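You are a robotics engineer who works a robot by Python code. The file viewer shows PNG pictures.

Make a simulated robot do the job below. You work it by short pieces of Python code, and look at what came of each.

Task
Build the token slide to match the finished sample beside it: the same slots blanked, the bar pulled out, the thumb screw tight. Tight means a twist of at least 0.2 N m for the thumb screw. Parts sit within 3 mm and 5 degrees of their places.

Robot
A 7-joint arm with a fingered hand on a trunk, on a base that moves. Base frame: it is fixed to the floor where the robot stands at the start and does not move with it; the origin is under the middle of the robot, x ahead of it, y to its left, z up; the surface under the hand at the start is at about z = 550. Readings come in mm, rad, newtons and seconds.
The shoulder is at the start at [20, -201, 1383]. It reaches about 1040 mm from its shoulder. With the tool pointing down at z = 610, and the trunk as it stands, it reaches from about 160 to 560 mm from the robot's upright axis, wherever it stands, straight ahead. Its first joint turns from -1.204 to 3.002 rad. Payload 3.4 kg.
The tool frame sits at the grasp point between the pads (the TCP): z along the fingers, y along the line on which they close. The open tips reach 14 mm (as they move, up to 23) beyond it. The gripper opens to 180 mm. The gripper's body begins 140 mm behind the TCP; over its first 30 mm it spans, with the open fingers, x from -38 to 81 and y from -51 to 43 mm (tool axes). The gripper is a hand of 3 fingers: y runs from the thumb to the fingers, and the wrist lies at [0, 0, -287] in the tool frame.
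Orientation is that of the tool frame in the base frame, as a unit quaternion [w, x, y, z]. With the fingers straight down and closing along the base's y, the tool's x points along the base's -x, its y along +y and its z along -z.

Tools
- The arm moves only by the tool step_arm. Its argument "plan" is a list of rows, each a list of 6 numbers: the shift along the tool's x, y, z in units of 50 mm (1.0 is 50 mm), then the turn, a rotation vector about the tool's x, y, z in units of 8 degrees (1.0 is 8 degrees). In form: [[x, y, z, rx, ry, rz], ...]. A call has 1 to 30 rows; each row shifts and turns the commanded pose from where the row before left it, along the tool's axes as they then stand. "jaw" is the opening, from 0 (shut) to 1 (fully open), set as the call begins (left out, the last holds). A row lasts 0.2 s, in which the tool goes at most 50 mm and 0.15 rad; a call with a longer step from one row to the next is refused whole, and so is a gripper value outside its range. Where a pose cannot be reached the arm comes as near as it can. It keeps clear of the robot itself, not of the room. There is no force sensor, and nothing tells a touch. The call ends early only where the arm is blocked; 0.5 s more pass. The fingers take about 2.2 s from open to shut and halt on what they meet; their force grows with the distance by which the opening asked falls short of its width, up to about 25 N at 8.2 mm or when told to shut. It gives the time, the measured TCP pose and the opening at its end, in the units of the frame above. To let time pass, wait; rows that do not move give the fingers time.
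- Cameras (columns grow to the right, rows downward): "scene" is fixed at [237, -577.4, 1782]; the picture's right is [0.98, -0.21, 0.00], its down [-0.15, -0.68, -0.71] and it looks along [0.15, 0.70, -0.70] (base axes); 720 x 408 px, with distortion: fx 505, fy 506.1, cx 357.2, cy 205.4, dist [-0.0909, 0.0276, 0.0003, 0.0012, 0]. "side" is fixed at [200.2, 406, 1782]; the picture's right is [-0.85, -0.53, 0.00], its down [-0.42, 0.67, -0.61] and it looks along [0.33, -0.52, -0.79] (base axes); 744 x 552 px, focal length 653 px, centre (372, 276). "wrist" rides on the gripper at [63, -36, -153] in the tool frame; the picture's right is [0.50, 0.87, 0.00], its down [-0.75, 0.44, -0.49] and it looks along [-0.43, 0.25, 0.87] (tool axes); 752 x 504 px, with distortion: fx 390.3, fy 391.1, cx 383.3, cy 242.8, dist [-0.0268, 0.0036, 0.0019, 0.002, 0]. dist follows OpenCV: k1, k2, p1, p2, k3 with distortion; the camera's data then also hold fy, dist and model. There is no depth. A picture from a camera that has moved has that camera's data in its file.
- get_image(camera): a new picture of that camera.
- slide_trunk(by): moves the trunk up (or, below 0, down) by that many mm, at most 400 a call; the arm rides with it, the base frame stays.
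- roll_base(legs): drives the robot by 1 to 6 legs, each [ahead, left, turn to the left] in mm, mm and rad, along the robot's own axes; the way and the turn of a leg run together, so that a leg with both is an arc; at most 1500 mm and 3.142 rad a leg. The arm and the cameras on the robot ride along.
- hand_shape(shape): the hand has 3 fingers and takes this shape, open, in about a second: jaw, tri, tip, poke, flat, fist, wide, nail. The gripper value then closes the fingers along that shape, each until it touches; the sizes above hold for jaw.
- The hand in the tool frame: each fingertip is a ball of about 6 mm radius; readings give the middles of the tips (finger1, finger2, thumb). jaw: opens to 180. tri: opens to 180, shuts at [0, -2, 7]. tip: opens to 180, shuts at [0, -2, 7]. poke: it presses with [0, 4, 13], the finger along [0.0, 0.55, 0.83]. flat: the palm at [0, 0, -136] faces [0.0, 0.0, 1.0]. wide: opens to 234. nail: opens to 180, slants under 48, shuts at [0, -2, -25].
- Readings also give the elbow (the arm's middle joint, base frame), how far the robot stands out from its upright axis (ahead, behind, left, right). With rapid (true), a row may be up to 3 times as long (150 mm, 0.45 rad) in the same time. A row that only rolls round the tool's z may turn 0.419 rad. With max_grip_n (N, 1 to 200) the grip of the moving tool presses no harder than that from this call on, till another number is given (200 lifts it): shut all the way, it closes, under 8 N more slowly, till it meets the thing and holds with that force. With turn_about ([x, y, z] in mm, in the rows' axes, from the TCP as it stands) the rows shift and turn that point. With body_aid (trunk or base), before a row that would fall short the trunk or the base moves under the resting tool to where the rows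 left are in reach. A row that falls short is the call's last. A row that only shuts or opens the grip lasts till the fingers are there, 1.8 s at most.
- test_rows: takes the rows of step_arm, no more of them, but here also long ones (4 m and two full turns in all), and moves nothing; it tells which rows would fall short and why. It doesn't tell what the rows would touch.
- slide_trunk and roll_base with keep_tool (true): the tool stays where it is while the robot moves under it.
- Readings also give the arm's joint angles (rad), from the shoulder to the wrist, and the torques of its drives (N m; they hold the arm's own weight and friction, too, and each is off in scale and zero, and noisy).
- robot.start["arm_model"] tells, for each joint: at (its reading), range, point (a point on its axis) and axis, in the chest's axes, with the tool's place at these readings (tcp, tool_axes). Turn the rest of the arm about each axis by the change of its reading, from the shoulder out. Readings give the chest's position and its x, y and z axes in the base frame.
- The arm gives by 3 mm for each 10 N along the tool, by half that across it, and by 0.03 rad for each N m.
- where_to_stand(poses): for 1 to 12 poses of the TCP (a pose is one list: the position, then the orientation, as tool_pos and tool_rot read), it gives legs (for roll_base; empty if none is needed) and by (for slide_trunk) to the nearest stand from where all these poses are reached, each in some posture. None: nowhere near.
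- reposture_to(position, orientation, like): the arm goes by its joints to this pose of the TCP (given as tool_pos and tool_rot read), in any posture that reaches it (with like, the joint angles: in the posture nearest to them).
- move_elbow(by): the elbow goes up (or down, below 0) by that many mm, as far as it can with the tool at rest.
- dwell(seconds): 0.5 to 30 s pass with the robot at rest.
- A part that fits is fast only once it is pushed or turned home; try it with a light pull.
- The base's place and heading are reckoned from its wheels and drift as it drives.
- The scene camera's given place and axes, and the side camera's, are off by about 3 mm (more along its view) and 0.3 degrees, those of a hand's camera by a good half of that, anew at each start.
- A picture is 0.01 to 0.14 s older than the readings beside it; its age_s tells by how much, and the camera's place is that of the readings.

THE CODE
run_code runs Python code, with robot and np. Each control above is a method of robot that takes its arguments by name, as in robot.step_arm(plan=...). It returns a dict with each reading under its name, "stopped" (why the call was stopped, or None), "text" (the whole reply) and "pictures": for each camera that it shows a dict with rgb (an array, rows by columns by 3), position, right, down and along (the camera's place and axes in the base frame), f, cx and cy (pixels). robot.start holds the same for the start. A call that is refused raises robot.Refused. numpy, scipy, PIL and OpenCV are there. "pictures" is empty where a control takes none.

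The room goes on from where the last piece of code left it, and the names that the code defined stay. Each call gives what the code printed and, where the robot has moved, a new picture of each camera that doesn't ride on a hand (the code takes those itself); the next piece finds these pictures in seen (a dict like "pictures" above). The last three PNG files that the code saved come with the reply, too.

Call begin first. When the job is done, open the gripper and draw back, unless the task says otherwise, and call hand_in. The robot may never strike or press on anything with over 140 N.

Request:
begin()

```text
The code runs in /workdir/runs/start0.
t: 0.0
tool_pos: [398.9, -475.7, 1189.6]
tool_rot: [-0.001, 0.001, 1.0, -0.001]
gripper_width: 179.9
shape: jaw
fingertips: [[82.5, 47.9, 7.2], [-83.0, 48.4, 7.8], [-0.2, -95.5, 6.4]]
joint angles: [1.367, 1.55, -1.075, 2.149, 1.723, -1.819, -0.955]
joint torques: [10.78, 3.13, 5.86, -0.31, -0.58, 0.02, 0.08]
elbow: [56.1, -582.9, 1391.3]
trunk travel left (down, up): [-488.0, 54.0]
robot x, y, heading: [-0.2, 1.8, -0.001]
stands out: [490.0, 257.0, 239.0, 666.0]
chest position: [3.4, -7.4, 1382.0]
chest axes: [[1.0, 0.0, -0.0031], [0.0, 1.0, 0.0061], [0.0031, -0.0061, 1.0]]
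at 0 s; pictures: scene, side
```

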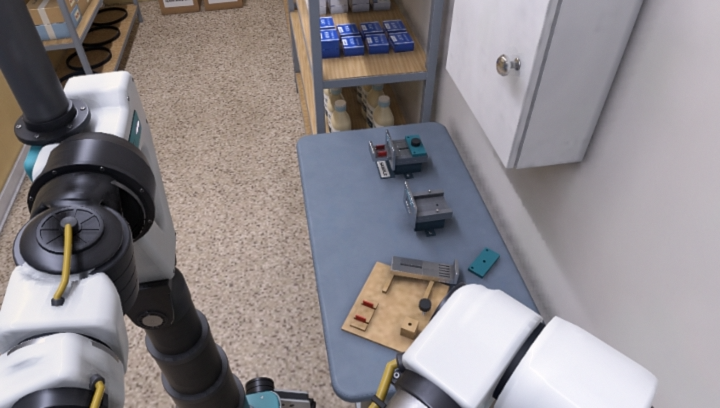

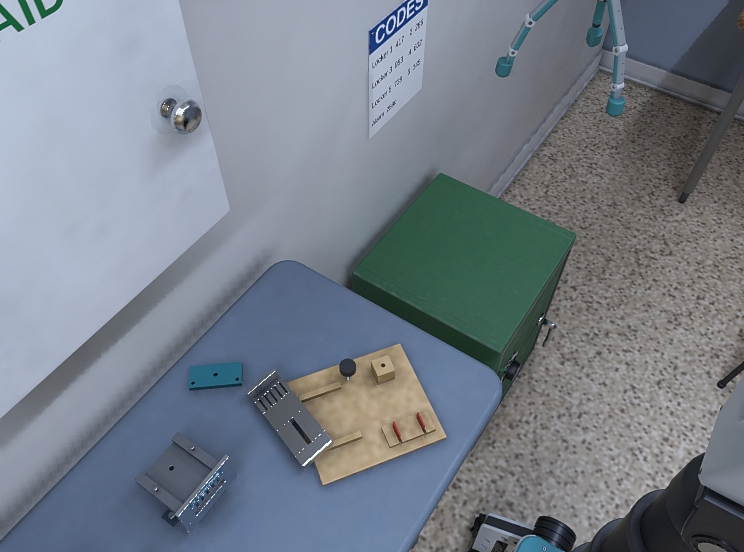

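```python
import numpy as np, cv2, json, time
from PIL import Image
print(robot.start.keys())
for k,v in robot.start.items():
    if k not in ('pictures','text'): print(k, v)
P=robot.start['pictures']
for k,v in P.items():
    print(k,{a:b for a,b in v.items() if a!='rgb'})
def save(name,img,box=None,s=1):
    im=Image.fromarray(img)
    if box: im=im.crop(box)
    if s!=1: im=im.resize((int(im.width*s),int(im.height*s)),Image.LANCZOS)
    im.save(name)
save('a.png',P['scene']['rgb'],(320,110,540,370),4)
save('b.png',P['side']['rgb'],(120,320,460,550),4)
r=robot.get_image(camera='wrist')
print(r['text'])
print({a:b for a,b in r['pictures']['wrist'].items() if a!='rgb'})
save('c.png',r['pictures']['wrist']['rgb'])
```

```text
dict_keys(['stopped', 'text', 't', 'tool_pos', 'tool_rot', 'gripper_width', 'shape', 'fingertips', 'joint angles', 'joint torques', 'elbow', 'trunk travel left (down, up)', 'robot x, y, heading', 'stands out', 'chest position', 'chest axes', 'pictures', 'arm_model'])
stopped None
t 0.0
tool_pos [398.9, -475.7, 1189.6]
tool_rot [-0.001, 0.001, 1.0, -0.001]
gripper_width 179.9
shape jaw
fingertips [[82.5, 47.9, 7.2], [-83.0, 48.4, 7.8], [-0.2, -95.5, 6.4]]
joint angles [1.367, 1.55, -1.075, 2.149, 1.723, -1.819, -0.955]
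joint torques [10.78, 3.13, 5.86, -0.31, -0.58, 0.02, 0.08]
elbow [56.1, -582.9, 1391.3]
trunk travel left (down, up) [-488.0, 54.0]
robot x, y, heading [-0.2, 1.8, -0.001]
stands out [490.0, 257.0, 239.0, 666.0]
chest position [3.4, -7.4, 1382.0]
chest axes [[1.0, 0.0, -0.0031], [0.0, 1.0, 0.0061], [0.0031, -0.0061, 1.0]]
arm_model {'at': [1.36712, 1.54933, -1.07565, 2.1492, 1.72299, -1.81811, -0.9547], 'range': [[-1.15192, 2.96706], [-0.40143, 2.56563], [-2.56563, 2.56563], [0.03491, 2.51327], [-2.86234, 2.86234], [-2.00713, 2.00713], [-3.00197, 3.00197]], 'point': [[18.0, -117.6, 1.3], [18.0, -192.6, 1.8], [20.4, -308.0, 2.0], [56.8, -576.6, 11.7], [163.9, -539.1, 44.2], [393.1, -457.0, 103.2], [393.4, -457.7, 48.2]], 'axis': [[0.0, -1.0, 0.0061], [-0.2009, -0.0059, -0.9796], [0.021, -0.9998, 0.0018], [-0.2887, -0.0044, 0.9574], [0.79, 0.5638, 0.2408], [0.5783, -0.8157, 0.0124], [0.0038, -0.0124, -0.9999]], 'slides': [False, False, False, False, False, False, False], 'tcp': [394.3, -460.6, -184.0], 'tool_axes': [[-1.0, -0.0006, -0.0038], [-0.0006, 0.9999, -0.0124], [0.0038, -0.0124, -0.9999]]}
scene {'position': array([ 237. , -577.4, 1782. ]), 'right': array([ 0.9774, -0.2113,  0.    ]), 'down': array([-0.1477, -0.6835, -0.7148]), 'along': array([ 0.151 ,  0.6987, -0.6993]), 'f': 505.0, 'cx': 357.2, 'cy': 205.4, 'fy': 506.1, 'dist': array([-0.0909,  0.0276,  0.0003,  0.0012,  0.    ]), 'model': 'radial', 'age_s': 0.104}
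wrist {'position': array([ 336.8, -511.9, 1343.1]), 'right': array([-4.998e-01,  8.661e-01, -7.000e-04]), 'down': array([0.7539, 0.4354, 0.4919]), 'along': array([ 0.4264,  0.2454, -0.8706]), 'f': 390.3, 'cx': 383.3, 'cy': 242.8, 'fy': 391.1, 'dist': array([-0.0268,  0.0036,  0.0019,  0.002 ,  0.    ]), 'model': 'radial', 'age_s': 0.101}
side {'position': array([ 200.2,  406. , 1782. ]), 'right': array([-0.8465, -0.5323,  0.    ]), 'down': array([-0.4213,  0.67  , -0.6112]), 'along': array([ 0.3253, -0.5174, -0.7915]), 'f': 653.2, 'cx': 372.0, 'cy': 276.0, 'age_s': 0.105}
taken
{'position': array([ 336.8, -511.9, 1343.1]), 'right': array([-4.998e-01,  8.661e-01, -7.000e-04]), 'down': array([0.7539, 0.4354, 0.4919]), 'along': array([ 0.4264,  0.2454, -0.8706]), 'f': 390.3, 'cx': 383.3, 'cy': 242.8, 'fy': 391.1, 'dist': array([-0.0268,  0.0036,  0.0019,  0.002 ,  0.    ]), 'model': 'radial', 'age_s': 0.101}
at 0 s; pictures: a.png, b.png, c.png
```

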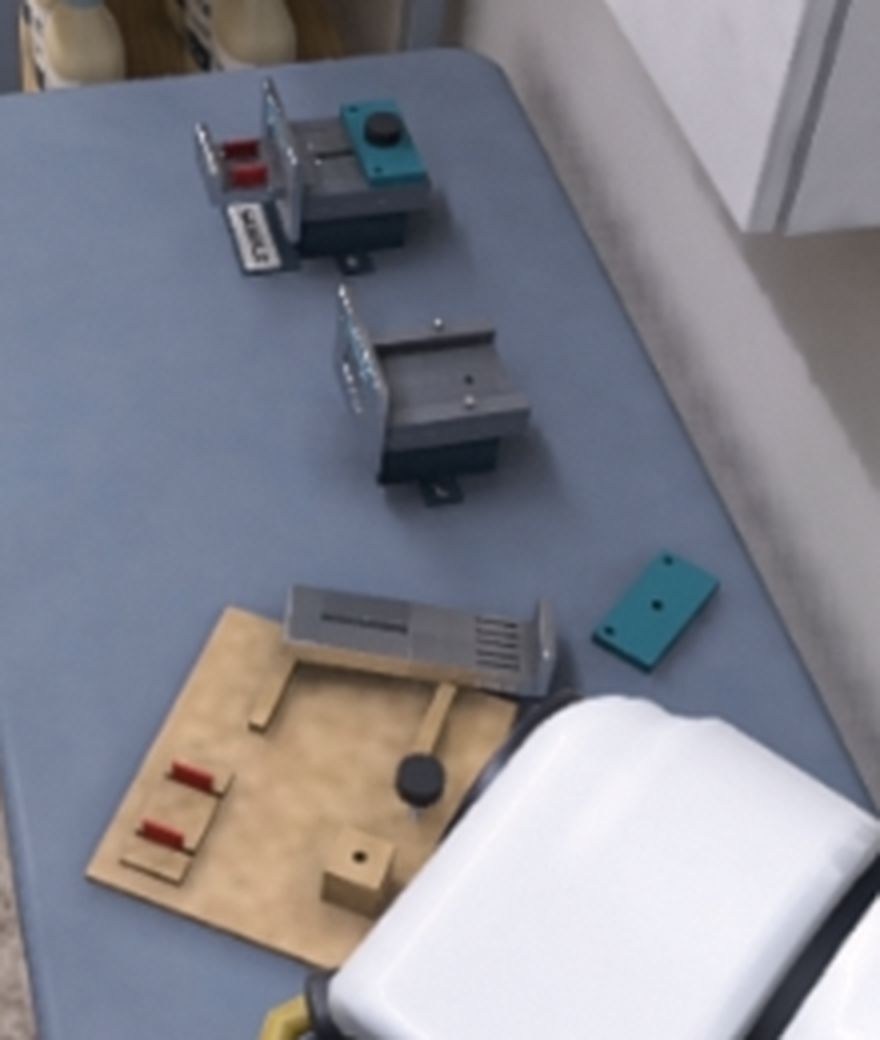

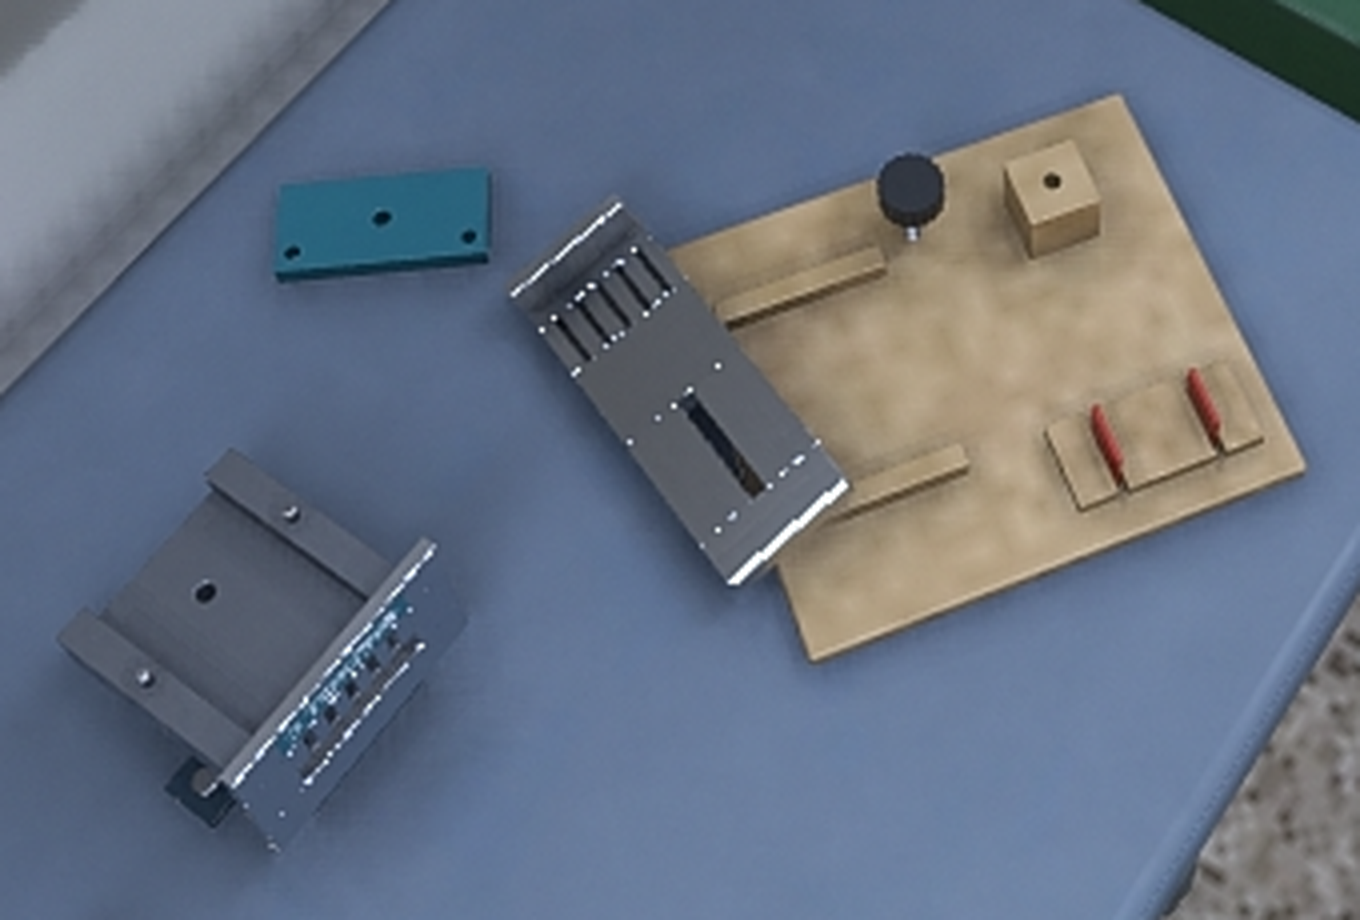

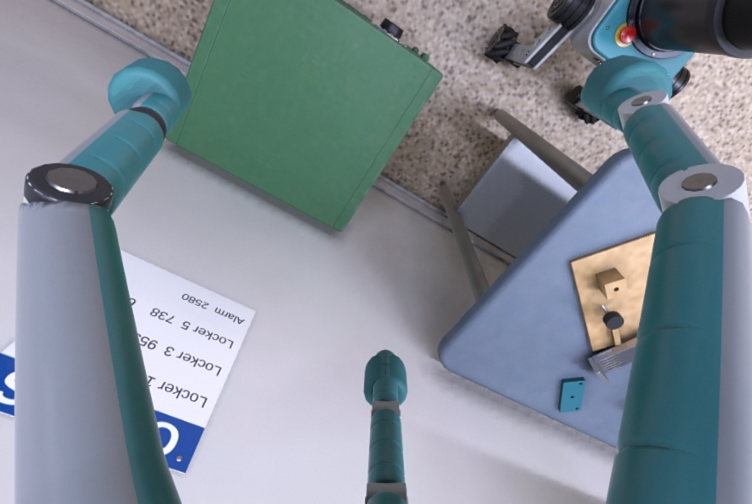

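```python
from scipy.spatial.transform import Rotation as Rot
np.set_printoptions(precision=2,suppress=True,linewidth=150)
def KD(c):
    K=np.array([[c['f'],0,c['cx']],[0,c.get('fy',c['f']),c['cy']],[0,0,1.]])
    D=np.array(c.get('dist',np.zeros(5)),float)
    return K,D
def camR(c):
    R=np.array([c['right'],c['down'],c['along']],float).T
    U,_,Vt=np.linalg.svd(R); return U@Vt
def ray(c,u,v):
    K,D=KD(c)
    p=cv2.undistortPoints(np.array([[[u,v]]],float),K,D)[0,0]
    d=camR(c)@np.array([p[0],p[1],1.]); return np.array(c['position'],float),d/np.linalg.norm(d)
def proj(c,p):
    K,D=KD(c); p=np.atleast_2d(np.array(p,float))
    q=(p-np.array(c['position']))@camR(c)
    uv,_=cv2.projectPoints(q,np.zeros(3),np.zeros(3),K,D)
    return uv[:,0,:]
def tri(obs):
    A=np.zeros((3,3));b=np.zeros(3)
    for c,u,v in obs:
        o,d=ray(c,u,v);M=np.eye(3)-np.outer(d,d);A+=M;b+=M@o
    p=np.linalg.solve(A,b)
    return p,[np.round(proj(c,p)[0]-[u,v],1) for c,u,v in obs]
def onz(c,u,v,z):
    o,d=ray(c,u,v);return o+d*(z-o[2])/d[2]
sc,sd=P['scene'],P['side']
A=lambda u,v:(sc,320+(u+.5)/4-.5,110+(v+.5)/4-.5)
B=lambda u,v:(sd,120+(u+.5)/4-.5,320+(v+.5)/4-.5)
for n,a,b in [('cover hole',(657,604),(381,217)),('cover h1',(667,560),(292,252)),('cover h2',(609,630),(469,236)),('block hole',(360,856),(1052,181)),('screw',(420,775),(911,186)),('frame hole',(469,380),(205,592)),('pin1',(437,324),(144,677)),('pin2',(469,402),(291,513)),('tray c',(87,876),(1305,467)),('tray c2',(230,606),(812,658)),('red1',(191,773),(1106,440)),('red2',(161,830),(1204,403))]:
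    print(n,*tri([A(*a),B(*b)]))
```

```text
cover hole [690.64 102.38 854.53] [array([-0.4,  0.2]), array([-0.5, -0.4])]
cover h1 [710.07 133.39 854.45] [array([-0.3,  0.2]), array([-0.4, -0.3])]
cover h2 [655.36  90.2  854.38] [array([-0.4,  0.2]), array([-0.6, -0.4])]
block hole [462.75 -41.74 881.7 ] [array([-0.4,  0.1]), array([-0.4, -0.3])]
screw [505.48  -6.15 890.69] [array([-0.4,  0.1]), array([-0.4, -0.3])]
frame hole [621.58 263.42 900.39] [array([-0.5,  0.2]), array([-0.8, -0.6])]
pin1 [610.24 298.95 918.08] [array([-0.5,  0.3]), array([-0.8, -0.6])]
pin2 [607.94 229.1  917.24] [array([-0.5,  0.3]), array([-0.8, -0.6])]
tray c [325.91  -3.33 849.09] [array([-0.3,  0.1]), array([-0.4, -0.2])]
tray c2 [442.46 157.3  852.02] [array([-0.7,  0.2]), array([-1. , -0.7])]
red1 [391.27  35.54 869.1 ] [array([-0.3,  0.1]), array([-0.4, -0.3])]
red2 [367.53   3.31 869.64] [array([-0.3,  0.1]), array([-0.4, -0.3])]
at 0 s; pictures: none, as the robot has not moved
```

```python
print('knob',*tri([(sc,503,65),(sd,186,116)]))
print('cab corner',*tri([(sc,507,167),(sd,230,210)]))
zc=tri([(sc,507,167),(sd,230,210)])[0][2]
print('cab back',onz(sc,582,162,zc),'cab far',onz(sc,446,68,zc))
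for n,u,v in [('tl',297,140),('tr',441,124),('bl',333,395),('r',540,315)]: print(n,onz(sc,u,v,845))
for n,u,v in [('tr',285,260),('br',502,385),('b',415,548),('l',0,548)]: print(n,onz(sd,u,v,845))
print('sample screw',onz(sc,415.5,142,935),'sample label',onz(sc,383,169,848))
print(robot.start['text'])
```

```text
knob [ 614.69   78.78 1386.7 ] [array([-0.7,  0.6]), array([-1.1, -1.2])]
cab corner [ 639.13   34.78 1206.5 ] [array([-1.4,  0.9]), array([-1.8, -1.7])]
cab back [ 784.87   21.46 1206.5 ] cab far [ 654.06  392.6  1206.5 ]
tl [319.25 677.71 845.  ]
tr [779.11 664.78 845.  ]
bl [ 282.73 -143.23  845.  ]
r [759.38 -62.13 845.  ]
tr [ 741.28 -152.6   845.  ]
br [ 290.96 -130.46  845.  ]
b [284.55 161.05 845.  ]
l [766.34 464.   845.  ]
sample screw [629.78 478.82 935.  ] sample label [542.08 485.25 848.  ]
t: 0.0
tool_pos: [398.9, -475.7, 1189.6]
tool_rot: [-0.001, 0.001, 1.0, -0.001]
gripper_width: 179.9
shape: jaw
fingertips: [[82.5, 47.9, 7.2], [-83.0, 48.4, 7.8], [-0.2, -95.5, 6.4]]
joint angles: [1.367, 1.55, -1.075, 2.149, 1.723, -1.819, -0.955]
joint torques: [10.78, 3.13, 5.86, -0.31, -0.58, 0.02, 0.08]
elbow: [56.1, -582.9, 1391.3]
trunk travel left (down, up): [-488.0, 54.0]
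robot x, y, heading: [-0.2, 1.8, -0.001]
stands out: [490.0, 257.0, 239.0, 666.0]
chest position: [3.4, -7.4, 1382.0]
chest axes: [[1.0, 0.0, -0.0031], [0.0, 1.0, 0.0061], [0.0031, -0.0061, 1.0]]
at 0 s; pictures: none, as the robot has not moved
```

```python
w=r['pictures']['wrist']
print('leg foot',onz(w,495,112,0),'leg2',onz(w,443,183,0),'wheel',onz(w,490,45,50),onz(w,570,100,50))
print('side wheel',onz(sd,478,520,100))
print('left shelf',onz(sc,140,20,0),onz(sc,120,70,0),onz(sc,0,230,0),onz(sc,30,160,0))
print('shelf', onz(sc,300,130,0))
def quat(R):
    q=Rot.from_matrix(R).as_quat(); q=np.r_[q[3],q[:3]]
    return q
def q2R(q): return Rot.from_quat([q[1],q[2],q[3],q[0]]).as_matrix()
Rd=np.diag([-1.,1,-1])
def Rz(d): return Rot.from_euler('z',d,degrees=True).as_matrix()
def Ry(d): return Rot.from_euler('y',d,degrees=True).as_matrix()
def Rx(d): return Rot.from_euler('x',d,degrees=True).as_matrix()
poses=[list(p)+list(quat(R)) for p,R in [((380,20,870),Rd),((620,263,930),Ry(-15)@Rd),((690,100,855),Ry(-25)@Rd),((450,263,900),Rd),((520,470,1000),Rd)]]
print(robot.where_to_stand(poses=[[float(x) for x in p] for p in poses])['text'])
```

```text
leg foot [374.44 -61.35   0.  ] leg2 [669.58 -70.05   0.  ] wheel [ 225.45 -210.93   50.  ] [222.88 104.88  50.  ]
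side wheel [ 250.63 -177.06  100.  ]
left shelf [-702.83 3779.57    0.  ] [-757.1  2927.16   -0.  ] [-1167.93  1410.39     0.  ] [-1154.53  1971.86     0.  ]
shelf [ 423.4  1903.95    0.  ]
legs: [[75.0, 225.0, 0.0]]
by: 0.0
at 0 s; pictures: scene, side
```

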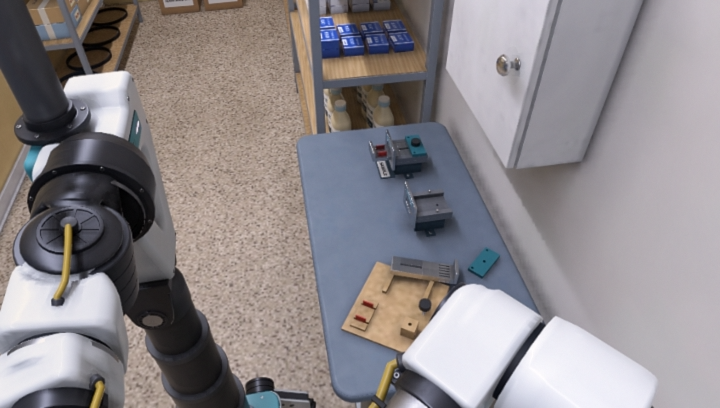

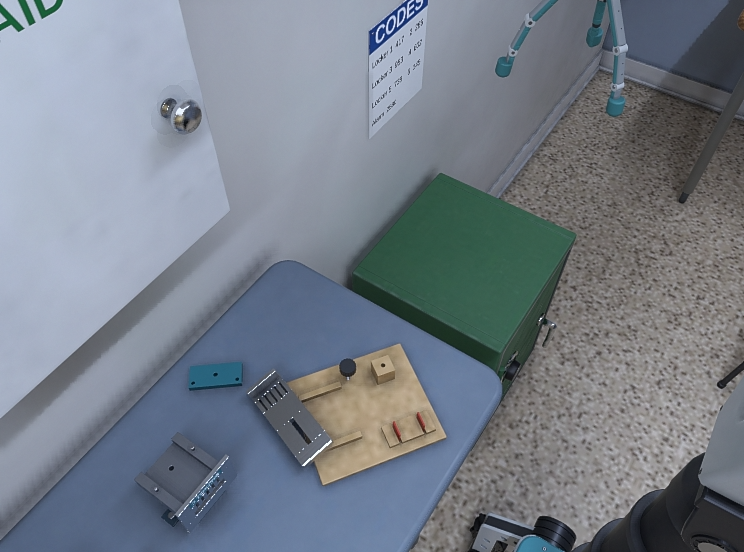

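```python
r=robot.roll_base(legs=[[0,400,0]])
print(r['text'])
r=robot.get_image(camera='wrist'); save('c.png',r['pictures']['wrist']['rgb']); print(r.keys())
```

```text
t: 2.6
tool_pos: [394.9, -95.6, 1187.4]
tool_rot: [-0.001, 0.001, 1.0, 0.003]
gripper_width: 179.9
shape: jaw
fingertips: [[82.5, 47.9, 7.2], [-83.0, 48.4, 7.8], [-0.2, -95.5, 6.4]]
joint angles: [1.365, 1.553, -1.077, 2.142, 1.723, -1.815, -0.965]
joint torques: [11.19, 2.83, 6.12, -0.01, -0.5, 0.05, 0.01]
elbow: [51.2, -201.1, 1393.1]
trunk travel left (down, up): [-488.0, 54.0]
robot x, y, heading: [-1.9, 388.2, -0.002]
stands out: [490.0, 261.0, 247.0, 671.0]
chest position: [-1.2, 373.4, 1382.5]
chest axes: [[1.0, -0.0004, -0.0031], [0.0004, 1.0, 0.0098], [0.0031, -0.0098, 0.9999]]
dict_keys(['stopped', 'text', 'taken', 'pictures'])
at 3 s; pictures: scene, side, c.png
```

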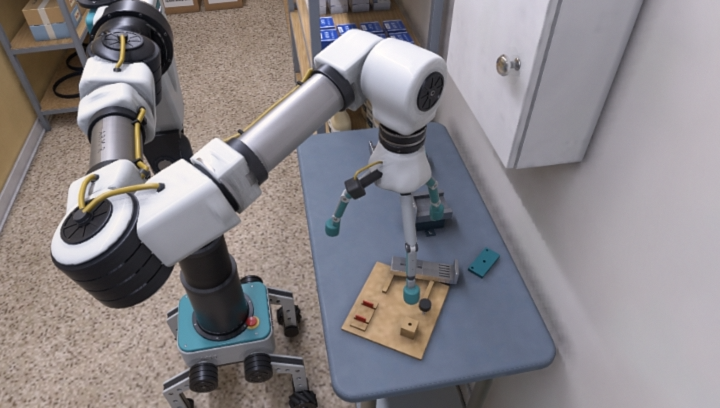

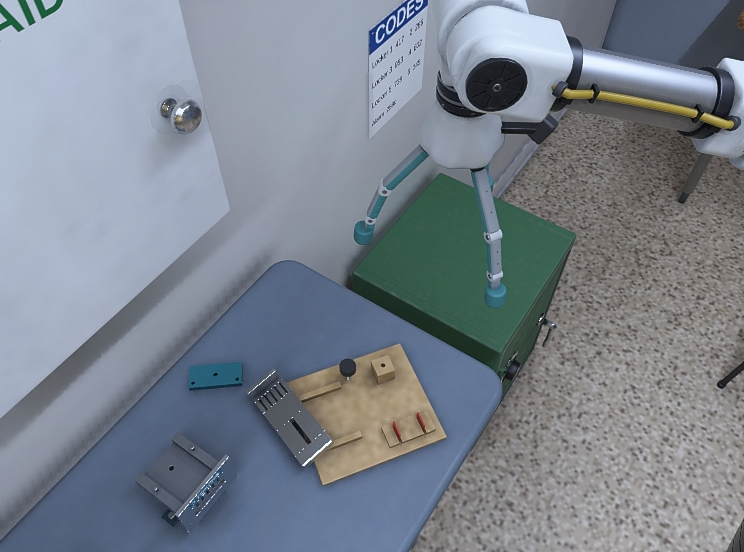

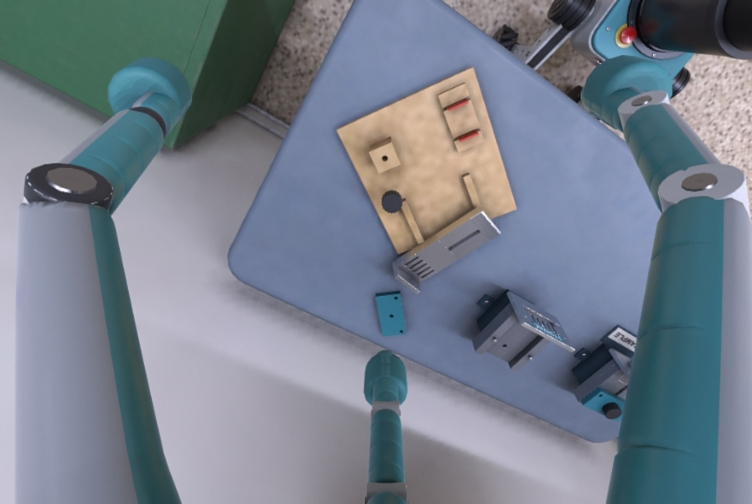

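```python
import pickle
ST={'pos':np.array([394.9,-95.6,1187.4]),'R':q2R([-0.001,0.001,1.0,0.003]),'last':None}
CMD={'pos':ST['pos'].copy(),'R':ST['R'].copy()}
def upd(r):
    ST['pos']=np.array(r['tool_pos'],float); ST['R']=q2R(r['tool_rot']); ST['last']=r
def sync():
    CMD['pos']=ST['pos'].copy(); CMD['R']=ST['R'].copy()
def cabdist(p):
    xf=639+(p[1]-35)*15/358.
    d=np.array([max(xf-p[0],0),max(28-p[1],p[1]-420,0),max(1203-p[2],0)])
    return min(np.linalg.norm(d),np.linalg.norm(p-np.array([615,79,1387.]))-22)
def clear(p,R):
    pts=[((0,0,-287),70),((0,0,-240),50),((0,0,-190),45),((0,0,-150),50),((63,-36,-160),28)]
    return min(cabdist(p+R@np.array(q,float))-rad for q,rad in pts)
def rows_for(way,p0,R0,mm=40,deg=7):
    rows=[];poses=[]
    for p1,R1 in way:
        p1=np.array(p1,float)
        rv=Rot.from_matrix(R0.T@R1).as_rotvec()
        n=max(1,int(np.ceil(np.linalg.norm(p1-p0)/mm-1e-6)),int(np.ceil(np.degrees(np.linalg.norm(rv))/deg-1e-6)))
        pp,RR=p0,R0
        for i in range(1,n+1):
            pi=p0+(p1-p0)*i/n; Ri=R0@Rot.from_rotvec(rv*i/n).as_matrix()
            rows.append([float(x) for x in np.r_[RR.T@(pi-pp)/50,np.degrees(rv/n)/8]]); poses.append((pi,Ri))
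            pp,RR=pi,Ri
        p0,R0=p1,R1
    return rows,poses
def status(r=None):
    r=r or ST['last']
    e=ST['pos']-CMD['pos']; er=np.degrees(Rot.from_matrix(ST['R']@CMD['R'].T).as_rotvec())
    print('t',r['t'],'pos',ST['pos'],'err',e,'rerr',er,'w',r['gripper_width'],'q',r['joint angles'],'stop',r['stopped'])
def go(way,mm=40,deg=7,minclear=5,quiet=False,**kw):
    if isinstance(way,tuple): way=[way]
    rows,poses=rows_for(way,CMD['pos'],CMD['R'],mm,deg)
    c=min(clear(p,R) for p,R in poses)
    if c<minclear: raise Exception('cabinet clearance %.1f'%c)
    for i in range(0,len(rows),30):
        r=robot.step_arm(plan=rows[i:i+30],**kw); upd(r)
        CMD['pos'],CMD['R']=poses[min(i+30,len(rows))-1]
        if r['stopped']:
            status(r); print(r['text']); sync(); raise Exception('stopped')
    if not quiet: status(r)
    return r
def test(way,mm=150,deg=30):
    if isinstance(way,tuple): way=[way]
    rows,poses=rows_for(way,CMD['pos'],CMD['R'],mm,deg)
    print(len(rows),'clear',round(min(clear(p,R) for p,R in poses),1),robot.test_rows(plan=rows[:30])['text'])
IM={}
def snap(name,cam='wrist',show=None,s=1,box=None):
    c=robot.get_image(camera=cam)['pictures'][cam]; c['tp']=ST['pos'].copy(); c['tR']=ST['R'].copy(); IM[name]=c
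    if show: save(show,c['rgb'],box,s)
    return c
test(((450,200,1100),Rd))
test([((450,200,1100),Rd),((480,420,1020),Rd)])
```

```text
3 clear 94.8 every row is in reach
fingertips at the last pose, as now bent (base frame): [[365.0, 254.0, 1095.0], [531.0, 254.0, 1095.0], [448.0, 110.0, 1096.0]]
5 clear 94.8 every row is in reach
fingertips at the last pose, as now bent (base frame): [[395.0, 473.0, 1013.0], [561.0, 473.0, 1014.0], [478.0, 329.0, 1014.0]]
at 3 s; pictures: scene, side
```

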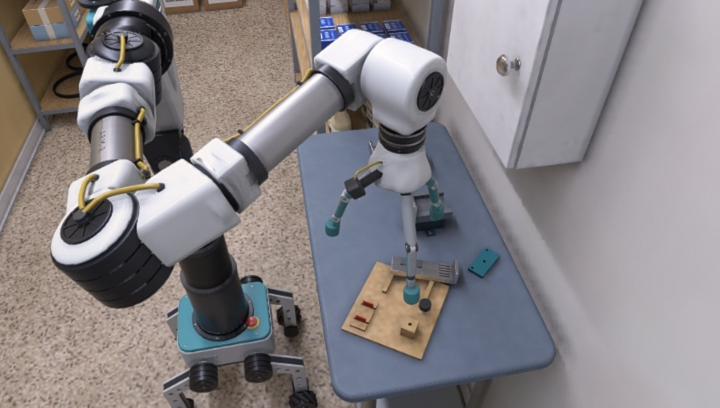

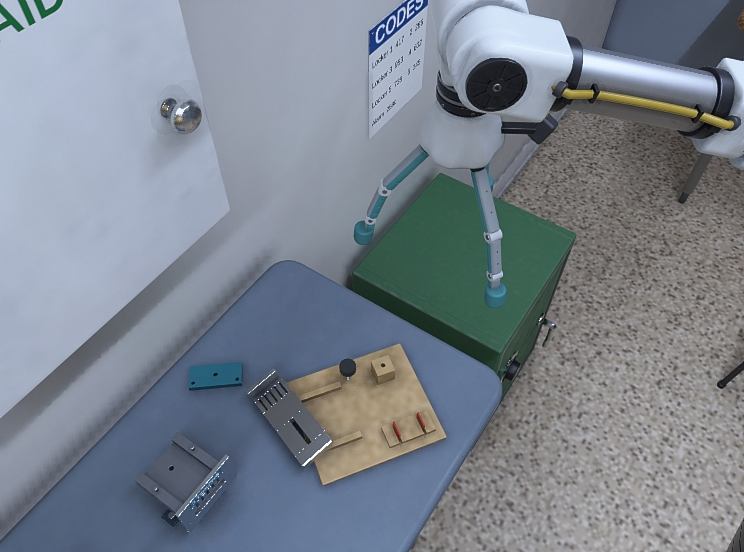

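```python
go(((450,200,1100),Rd)); snap('v1')
go(((490,230,1020),Rd)); snap('v2',show='a.png',s=1.6)
go(((490,440,1020),Rd)); snap('v3',show='b.png',s=1.6)
print(ST['last']['text']); print(ST['last']['pictures'].keys())
```

```text
t 5.5 pos [ 447.9  205.2 1100.6] err [-2.1  5.2  0.6] rerr [-0.23 -0.23 -0.  ] w 179.9 q [1.279, 0.92, -1.218, 2.292, 1.506, -1.78, -0.239] stop None
t 6.6 pos [ 489.4  235.7 1021.1] err [-0.6  5.7  1.1] rerr [-0.34  0.    0.11] w 179.9 q [1.196, 0.799, -1.335, 2.122, 1.323, -1.679, -0.291] stop None
t 8.3 pos [ 488.3  448.1 1021.7] err [-1.7  8.1  1.7] rerr [-0.46 -0.11 -0.  ] w 179.9 q [1.241, 0.298, -1.407, 1.888, 1.281, -1.733, -0.031] stop None
t: 8.3
tool_pos: [488.3, 448.1, 1021.7]
tool_rot: [0.001, 0.0, 1.0, -0.004]
gripper_width: 179.9
shape: jaw
fingertips: [[82.5, 47.9, 7.2], [-83.0, 48.4, 7.8], [-0.2, -95.5, 6.4]]
joint angles: [1.241, 0.298, -1.407, 1.888, 1.281, -1.733, -0.031]
joint torques: [24.49, -0.8, 6.28, 3.56, -0.64, 0.1, 0.03]
elbow: [376.3, 102.7, 1262.4]
joints allow a turn about the tool's z of: [3.142, -2.967]
trunk travel left (down, up): [-488.0, 54.0]
robot x, y, heading: [-1.8, 388.3, -0.002]
stands out: [583.0, 262.0, 248.0, 349.0]
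chest position: [1.7, 383.9, 1381.4]
chest axes: [[1.0, -0.0004, -0.0047], [0.0004, 1.0, 0.0013], [0.0047, -0.0013, 1.0]]
dict_keys([])
at 8 s; pictures: scene, side, a.png, b.png
```

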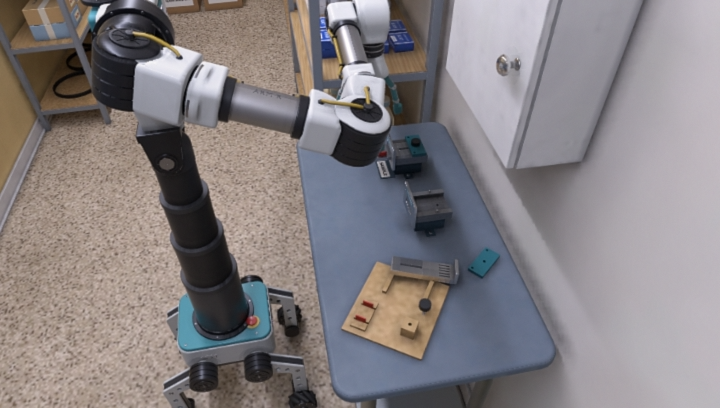

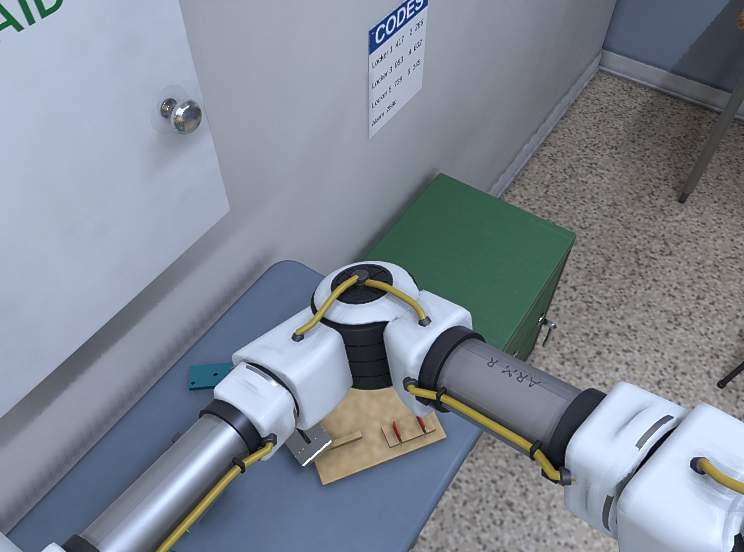

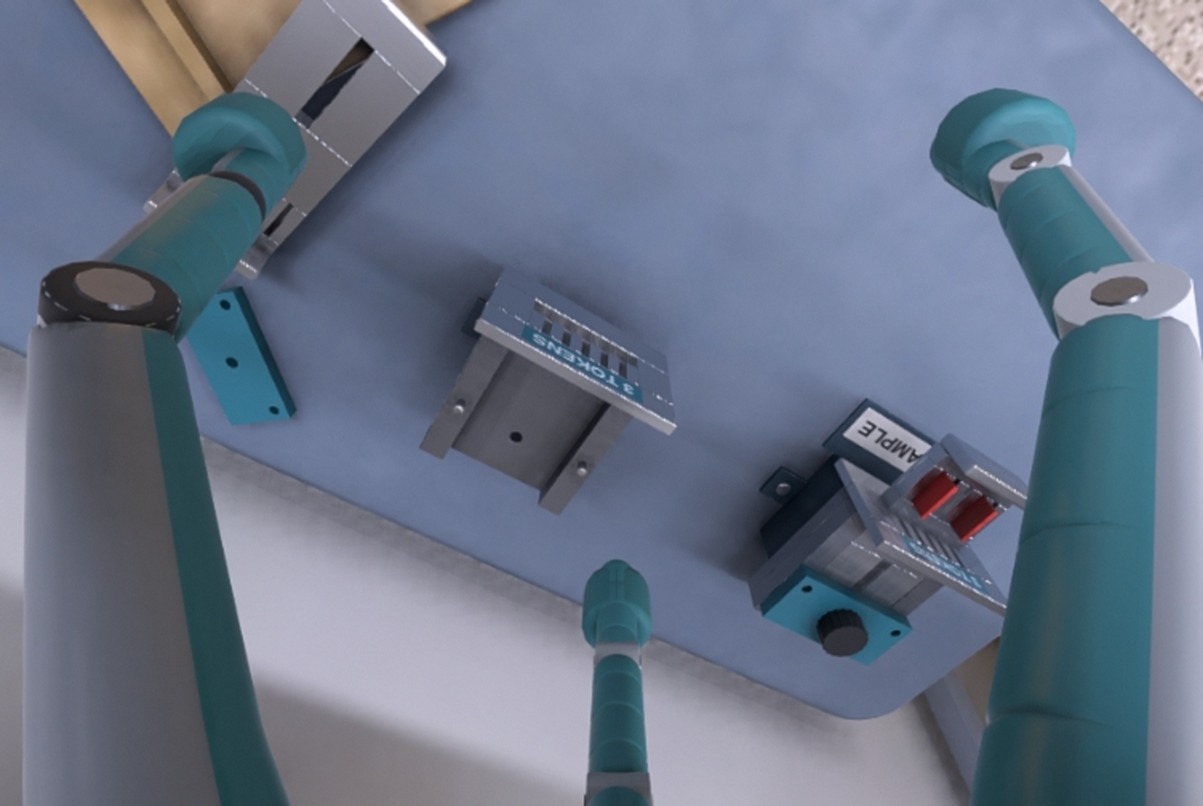

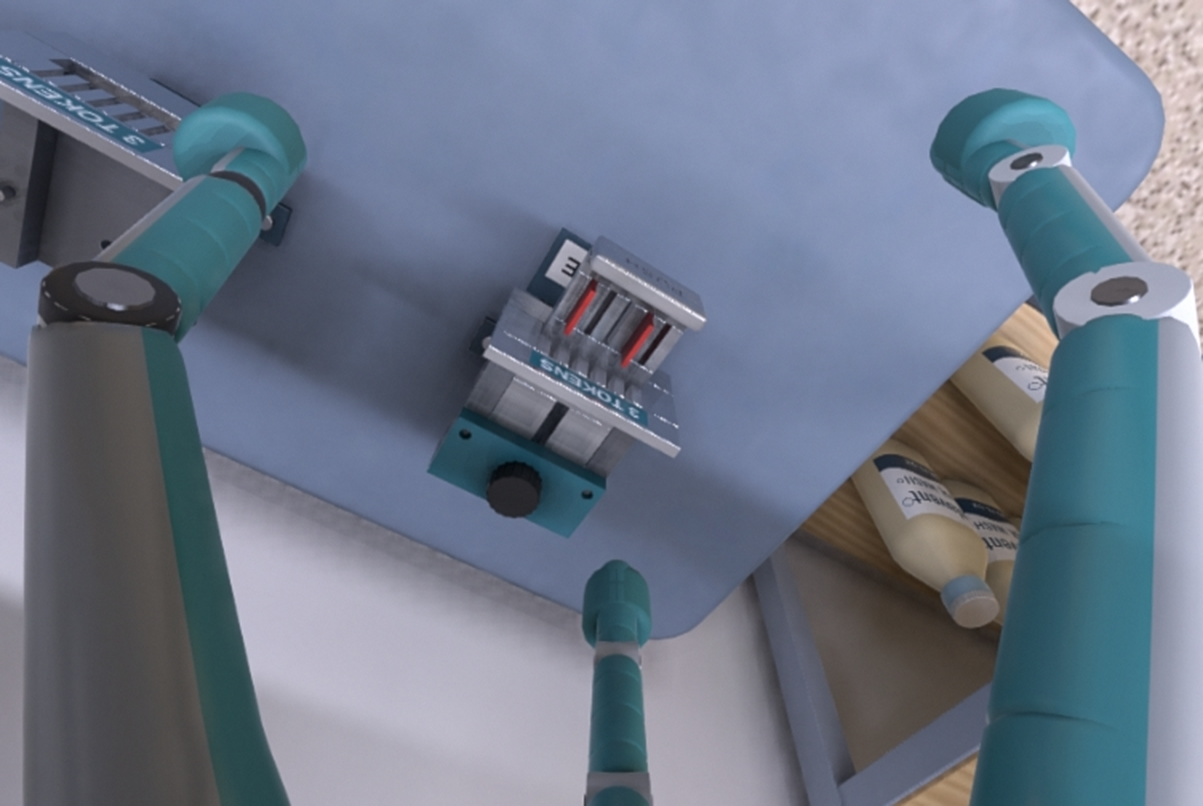

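```python
def camlook(target,dist,R):
    # TCP position for which the wrist camera looks at target from dist
    cpos=np.array([63,-36,-153.]); cal=np.array([-0.43,0.25,0.87]); cal/=np.linalg.norm(cal)
    return np.array(target,float)-R@(cpos+cal*dist)
def crop(name,ctr,half=80,s=6,out='a.png',grid=True,marks=None):
    c=IM[name]
    if len(ctr)==3: ctr=proj(c,ctr)[0]
    if np.isscalar(half): half=(half,half)
    x0,y0=int(round(ctr[0]-half[0])),int(round(ctr[1]-half[1]))
    M=np.array([[s,0,-x0*s+(s-1)/2],[0,s,-y0*s+(s-1)/2]],float)
    im=cv2.warpAffine(c['rgb'],M,(int(2*half[0]*s),int(2*half[1]*s)),flags=cv2.INTER_CUBIC)
    if marks is not None:
        for m in marks:
            m=np.atleast_2d(m); uv=proj(c,m); uv=(uv-[x0,y0])*s+(s-1)/2
            if len(uv)==1: cv2.drawMarker(im,tuple(int(round(x)) for x in uv[0]),(255,255,0),cv2.MARKER_CROSS,9,1)
            else: cv2.polylines(im,[np.round(uv*8).astype(np.int32)],False,(255,255,0),1,cv2.LINE_AA,3)
    Image.fromarray(im).save(out)
    CR[out]=(name,x0,y0,s)
    return (name,x0,y0,s)
CR={}
def ob(cr,u,v):
    name,x0,y0,s=cr
    return (IM[name],x0+(u-(s-1)/2)/s,y0+(v-(s-1)/2)/s)
R1=Rz(-30)@Rd
go(((505,480,985),R1)); snap('v4')
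R2=Rz(-30)@Rd
R2=Ry(-20)@R2
go((camlook((560,480,910),230,R2),R2)); snap('v5')
c3=crop('v3',(575,480,915),100,5,'a.png');c4=crop('v4',(575,480,915),110,5,'b.png');c5=crop('v5',(575,480,915),130,4,'c.png')
```

```text
t 9.9 pos [503.4 484.6 986.1] err [-1.6  4.6  1.1] rerr [-0.41  0.23  0.09] w 179.9 q [1.168, 0.185, -1.401, 1.728, 1.187, -1.723, 0.431] stop None
t 11.0 pos [501.7 485.  940.2] err [-3.25  5.67  0.57] rerr [-0.34 -0.05 -0.19] w 179.9 q [1.089, 0.236, -1.63, 1.918, 0.721, -1.625, 0.639] stop None
at 11 s; pictures: scene, side, a.png, b.png, c.png
```

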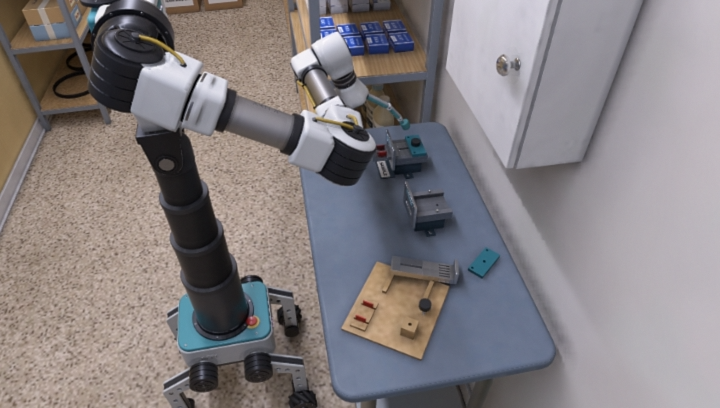

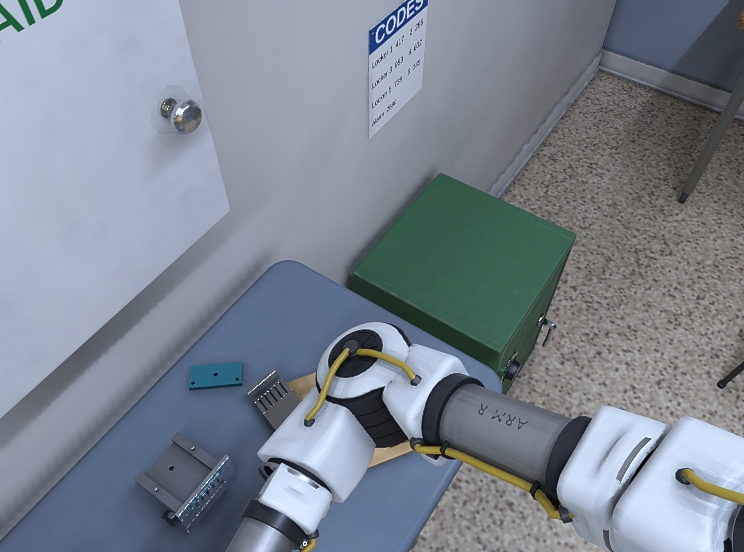

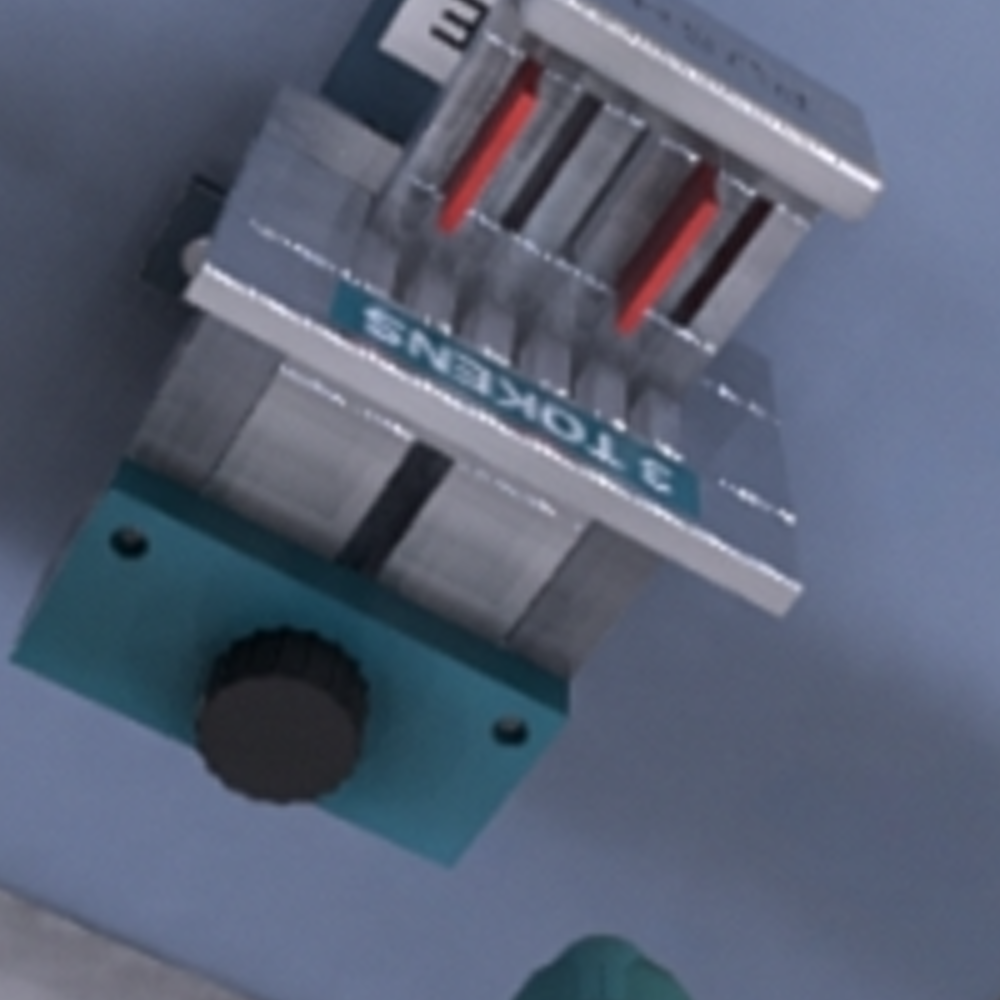

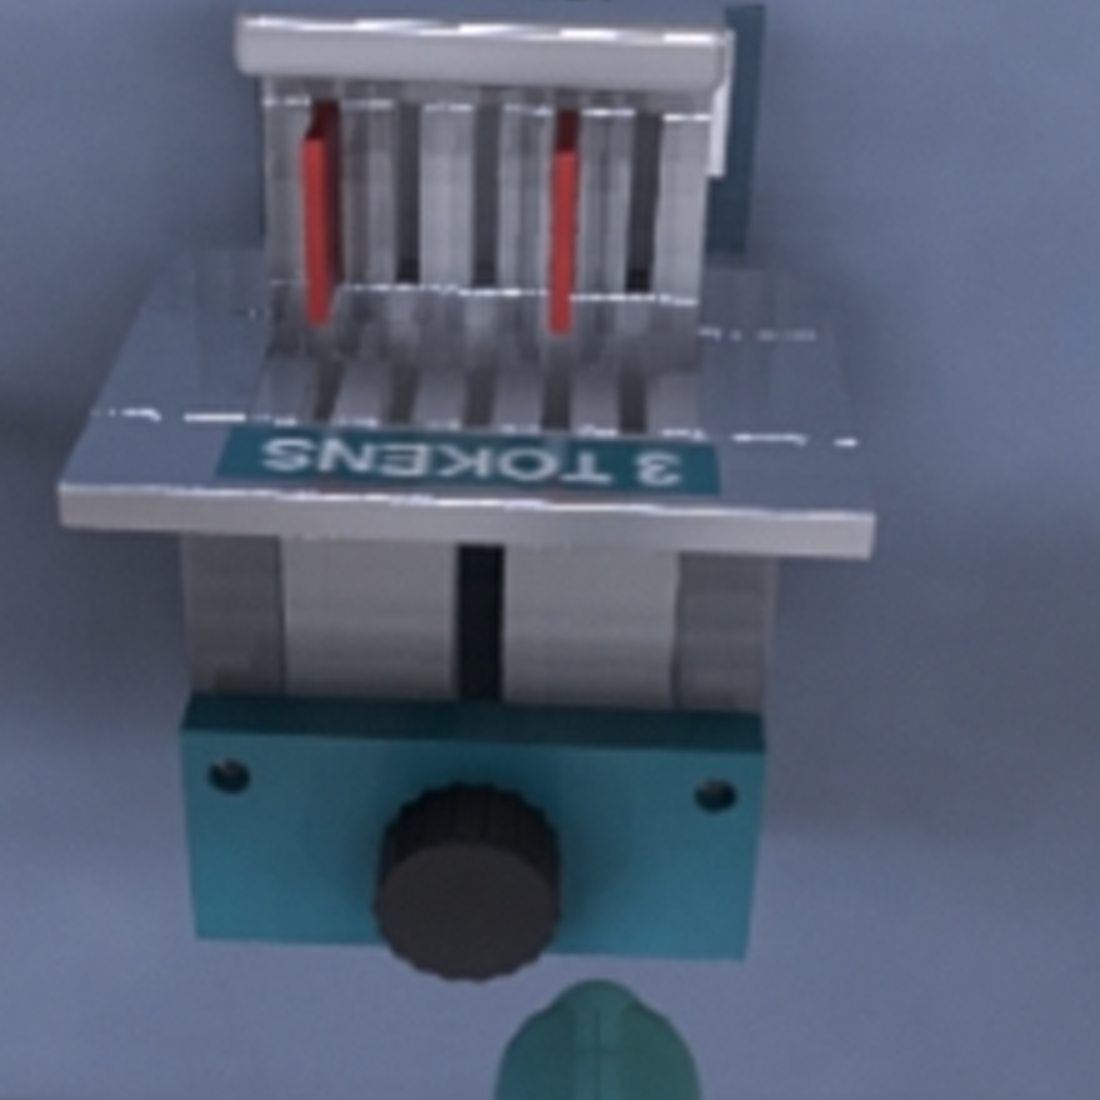

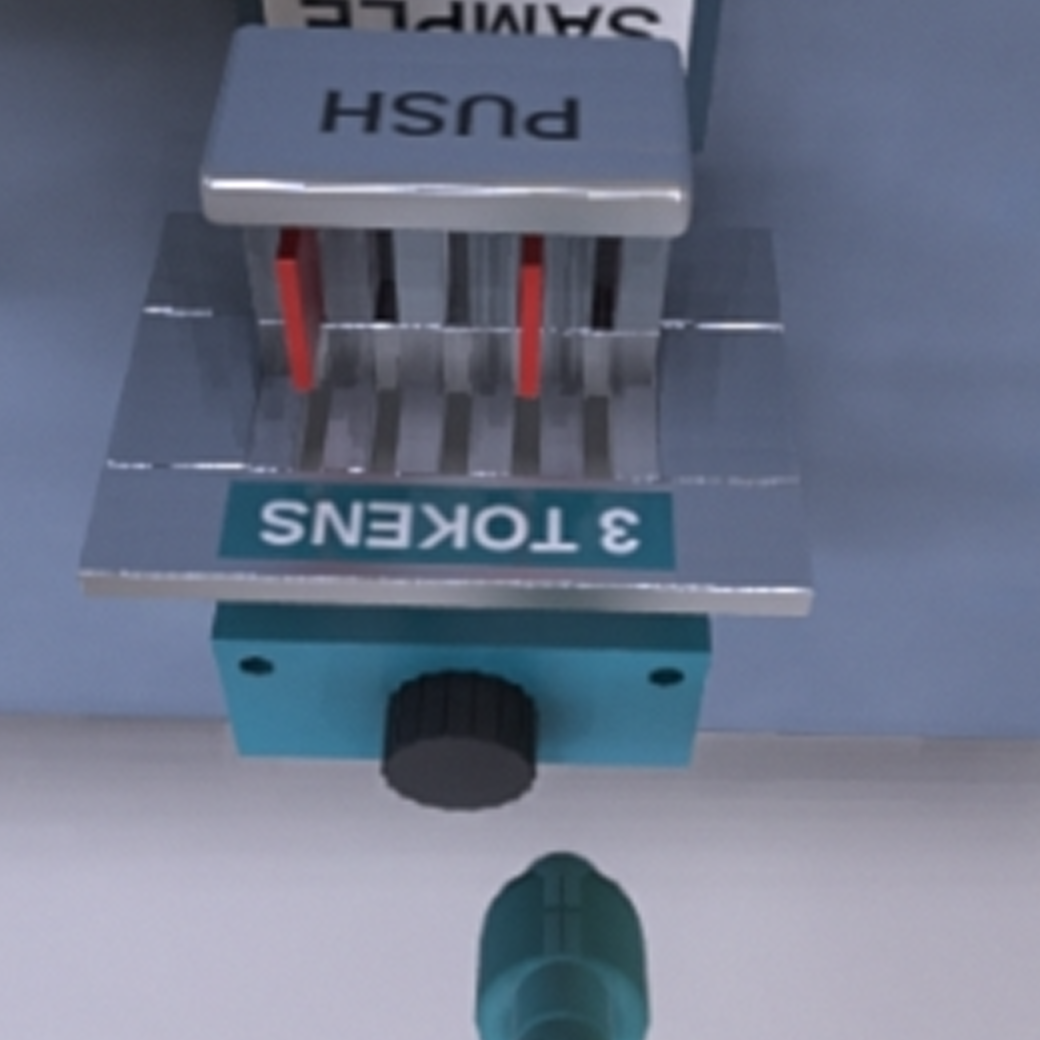

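```python
S={}
for n,a,b,c in [('h-',(128,542),(229,775),(256,665)),('h+',(509,730),(714,795),(666,677)),('knob',(281,737),(467,911),(459,767)),
 ('cov back-',(12,660),(197,938),(239,756)),('cov back+',(452,868),(745,961),(692,766)),('cov fr-',(110,487),(182,729),(212,640)),('cov fr+',(568,712),(766,751),(712,653)),
 ('cov frlo-',(128,458),(192,693),None),('cov frlo+',(571,678),(762,713),None),
 ('face f-',(207,265),(60,485),(81,571)),('face f+',(803,590),(875,514),(812,590)),('face b-',(187,299),(62,526),(86,593)),('face b+',(783,617),(870,557),(809,613)),
 ('red1 f',(530,95),(315,137),(288,260)),('red1 b',(449,230),(319,323),(302,389)),('red4 f',(709,205),(565,150),(532,264)),('red4 b',(626,334),(560,333),(528,396)),
 ('handle f-',None,(238,17),(203,178)),('handle f+',(881,184),(727,33),(691,190)),('handle b+',(858,218),(722,87),(684,232)),
 ('bar edge+ slotend',(712,350),(697,301),(660,332)),('bar edge- slotend',(410,182),(272,285),(257,323)),('bar+ slotstart',(808,222),(708,118),None),('bar- slotstart',(489,37),(265,101),None)]:
    o=[ob(cr,*p) for cr,p in ((c3,a),(c4,b),(c5,c)) if p]
    S[n],e=tri(o); print(n,S[n],e)
go(((480,400,1000),Rz(-30)@Rd),quiet=True)
go(((495,262,985),Rz(-30)@Rd)); snap('f1')
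R2=Ry(-20)@Rz(-30)@Rd
go((camlook((575,262,910),220,R2),R2)); snap('f2')
f0=crop('v2',(595,262,915),100,5,'a.png');f1=crop('f1',(595,262,915),110,5,'b.png');f2=crop('f2',(585,262,910),130,4,'c.png')
```

```text
h- [610.72 432.87 917.82] [array([0.6, 1.6]), array([ 0.1, -0.5]), array([-1.5, -0.8])]
h+ [612.87 502.78 918.63] [array([0.5, 1.6]), array([ 0., -1.]), array([-1.4, -0.6])]
knob [624.39 467.63 929.92] [array([0.1, 1.6]), array([ 0.2, -1.4]), array([-1.1, -0.3])]
cov back- [641.05 425.38 918.78] [array([0.5, 1.6]), array([ 0. , -0.6]), array([-1.2, -0.7])]
cov back+ [645.01 508.93 918.34] [array([0.4, 1.7]), array([ 0.5, -1.2]), array([-1.7, -0.5])]
cov fr- [602.81 426.63 917.68] [array([0.9, 1.8]), array([-0.2, -0.2]), array([-1.6, -1.1])]
cov fr+ [604.82 509.79 918.67] [array([0.8, 2. ]), array([-0.1, -1. ]), array([-1.8, -0.9])]
cov frlo- [602.52 426.44 908.46] [array([-0.3,  1. ]), array([-0.2, -1.1])]
cov frlo+ [606.11 509.88 907.31] [array([-0.3,  1.5]), array([-0.4, -1.7])]
face f- [547.62 422.66 942.56] [array([0.5, 2.3]), array([ 0.1, -0.8]), array([-2.1, -1.2])]
face f+ [550.9  518.09 943.17] [array([0.4, 1.3]), array([-0.4, -0.8]), array([-0.8, -0.6])]
face b- [553.44 422.14 942.26] [array([0.3, 1.8]), array([ 0.2, -0.8]), array([-1.6, -0.8])]
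face b+ [556.65 518.21 943.  ] [array([0.2, 1.5]), array([ 0. , -1.3]), array([-1.1, -0.4])]
red1 f [513.18 451.73 920.39] [array([0.9, 2.2]), array([-0.7, -0.3]), array([-1.8, -1.8])]
red1 b [536.55 450.96 921.15] [array([0.1, 2. ]), array([-0.3, -1.2]), array([-1. , -0.8])]
red4 f [514.92 481.54 919.64] [array([0.6, 1.7]), array([-0.4, -0.5]), array([-1.4, -1.2])]
red4 b [537.95 480.97 921.24] [array([0.1, 1.5]), array([-0.1, -1.1]), array([-0.9, -0.6])]
handle f- [497.5  445.31 924.81] [array([0.6, 0.1]), array([-0.7, -0.1])]
handle f+ [499.06 499.73 923.9 ] [array([0.8, 2.3]), array([-0.9, -0.8]), array([-1.6, -1.7])]
handle b+ [504.84 499.37 924.76] [array([0.5, 2.4]), array([-0.8, -1.3]), array([-1.3, -1.3])]
bar edge+ slotend [540.45 498.63 906.55] [array([0.7, 2.1]), array([-0.3, -0.9]), array([-1.8, -1.2])]
bar edge- slotend [537.31 443.57 908.85] [array([-0.2,  0.8]), array([ 0.1, -0.8]), array([-0.4, -0.1])]
bar+ slotstart [515.8  499.52 903.42] [array([-0.6,  1.4]), array([-0.2, -1.9])]
bar- slotstart [513.81 443.59 903.98] [array([-0.4,  1. ]), array([-0.1, -1.3])]
t 13.5 pos [492.1 269.2 985.1] err [-2.9  7.2  0.1] rerr [ 0.   -0.   -0.13] w 179.9 q [1.121, 0.709, -1.342, 2.068, 1.232, -1.669, 0.257] stop None
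t 14.7 pos [525.9 266.  934.6] err [-1.68  4.65  1.43] rerr [-0.45  0.2   0.16] w 179.9 q [0.988, 0.766, -1.496, 2.145, 0.695, -1.466, 0.353] stop None
at 15 s; pictures: scene, side, a.png, b.png, c.png
```

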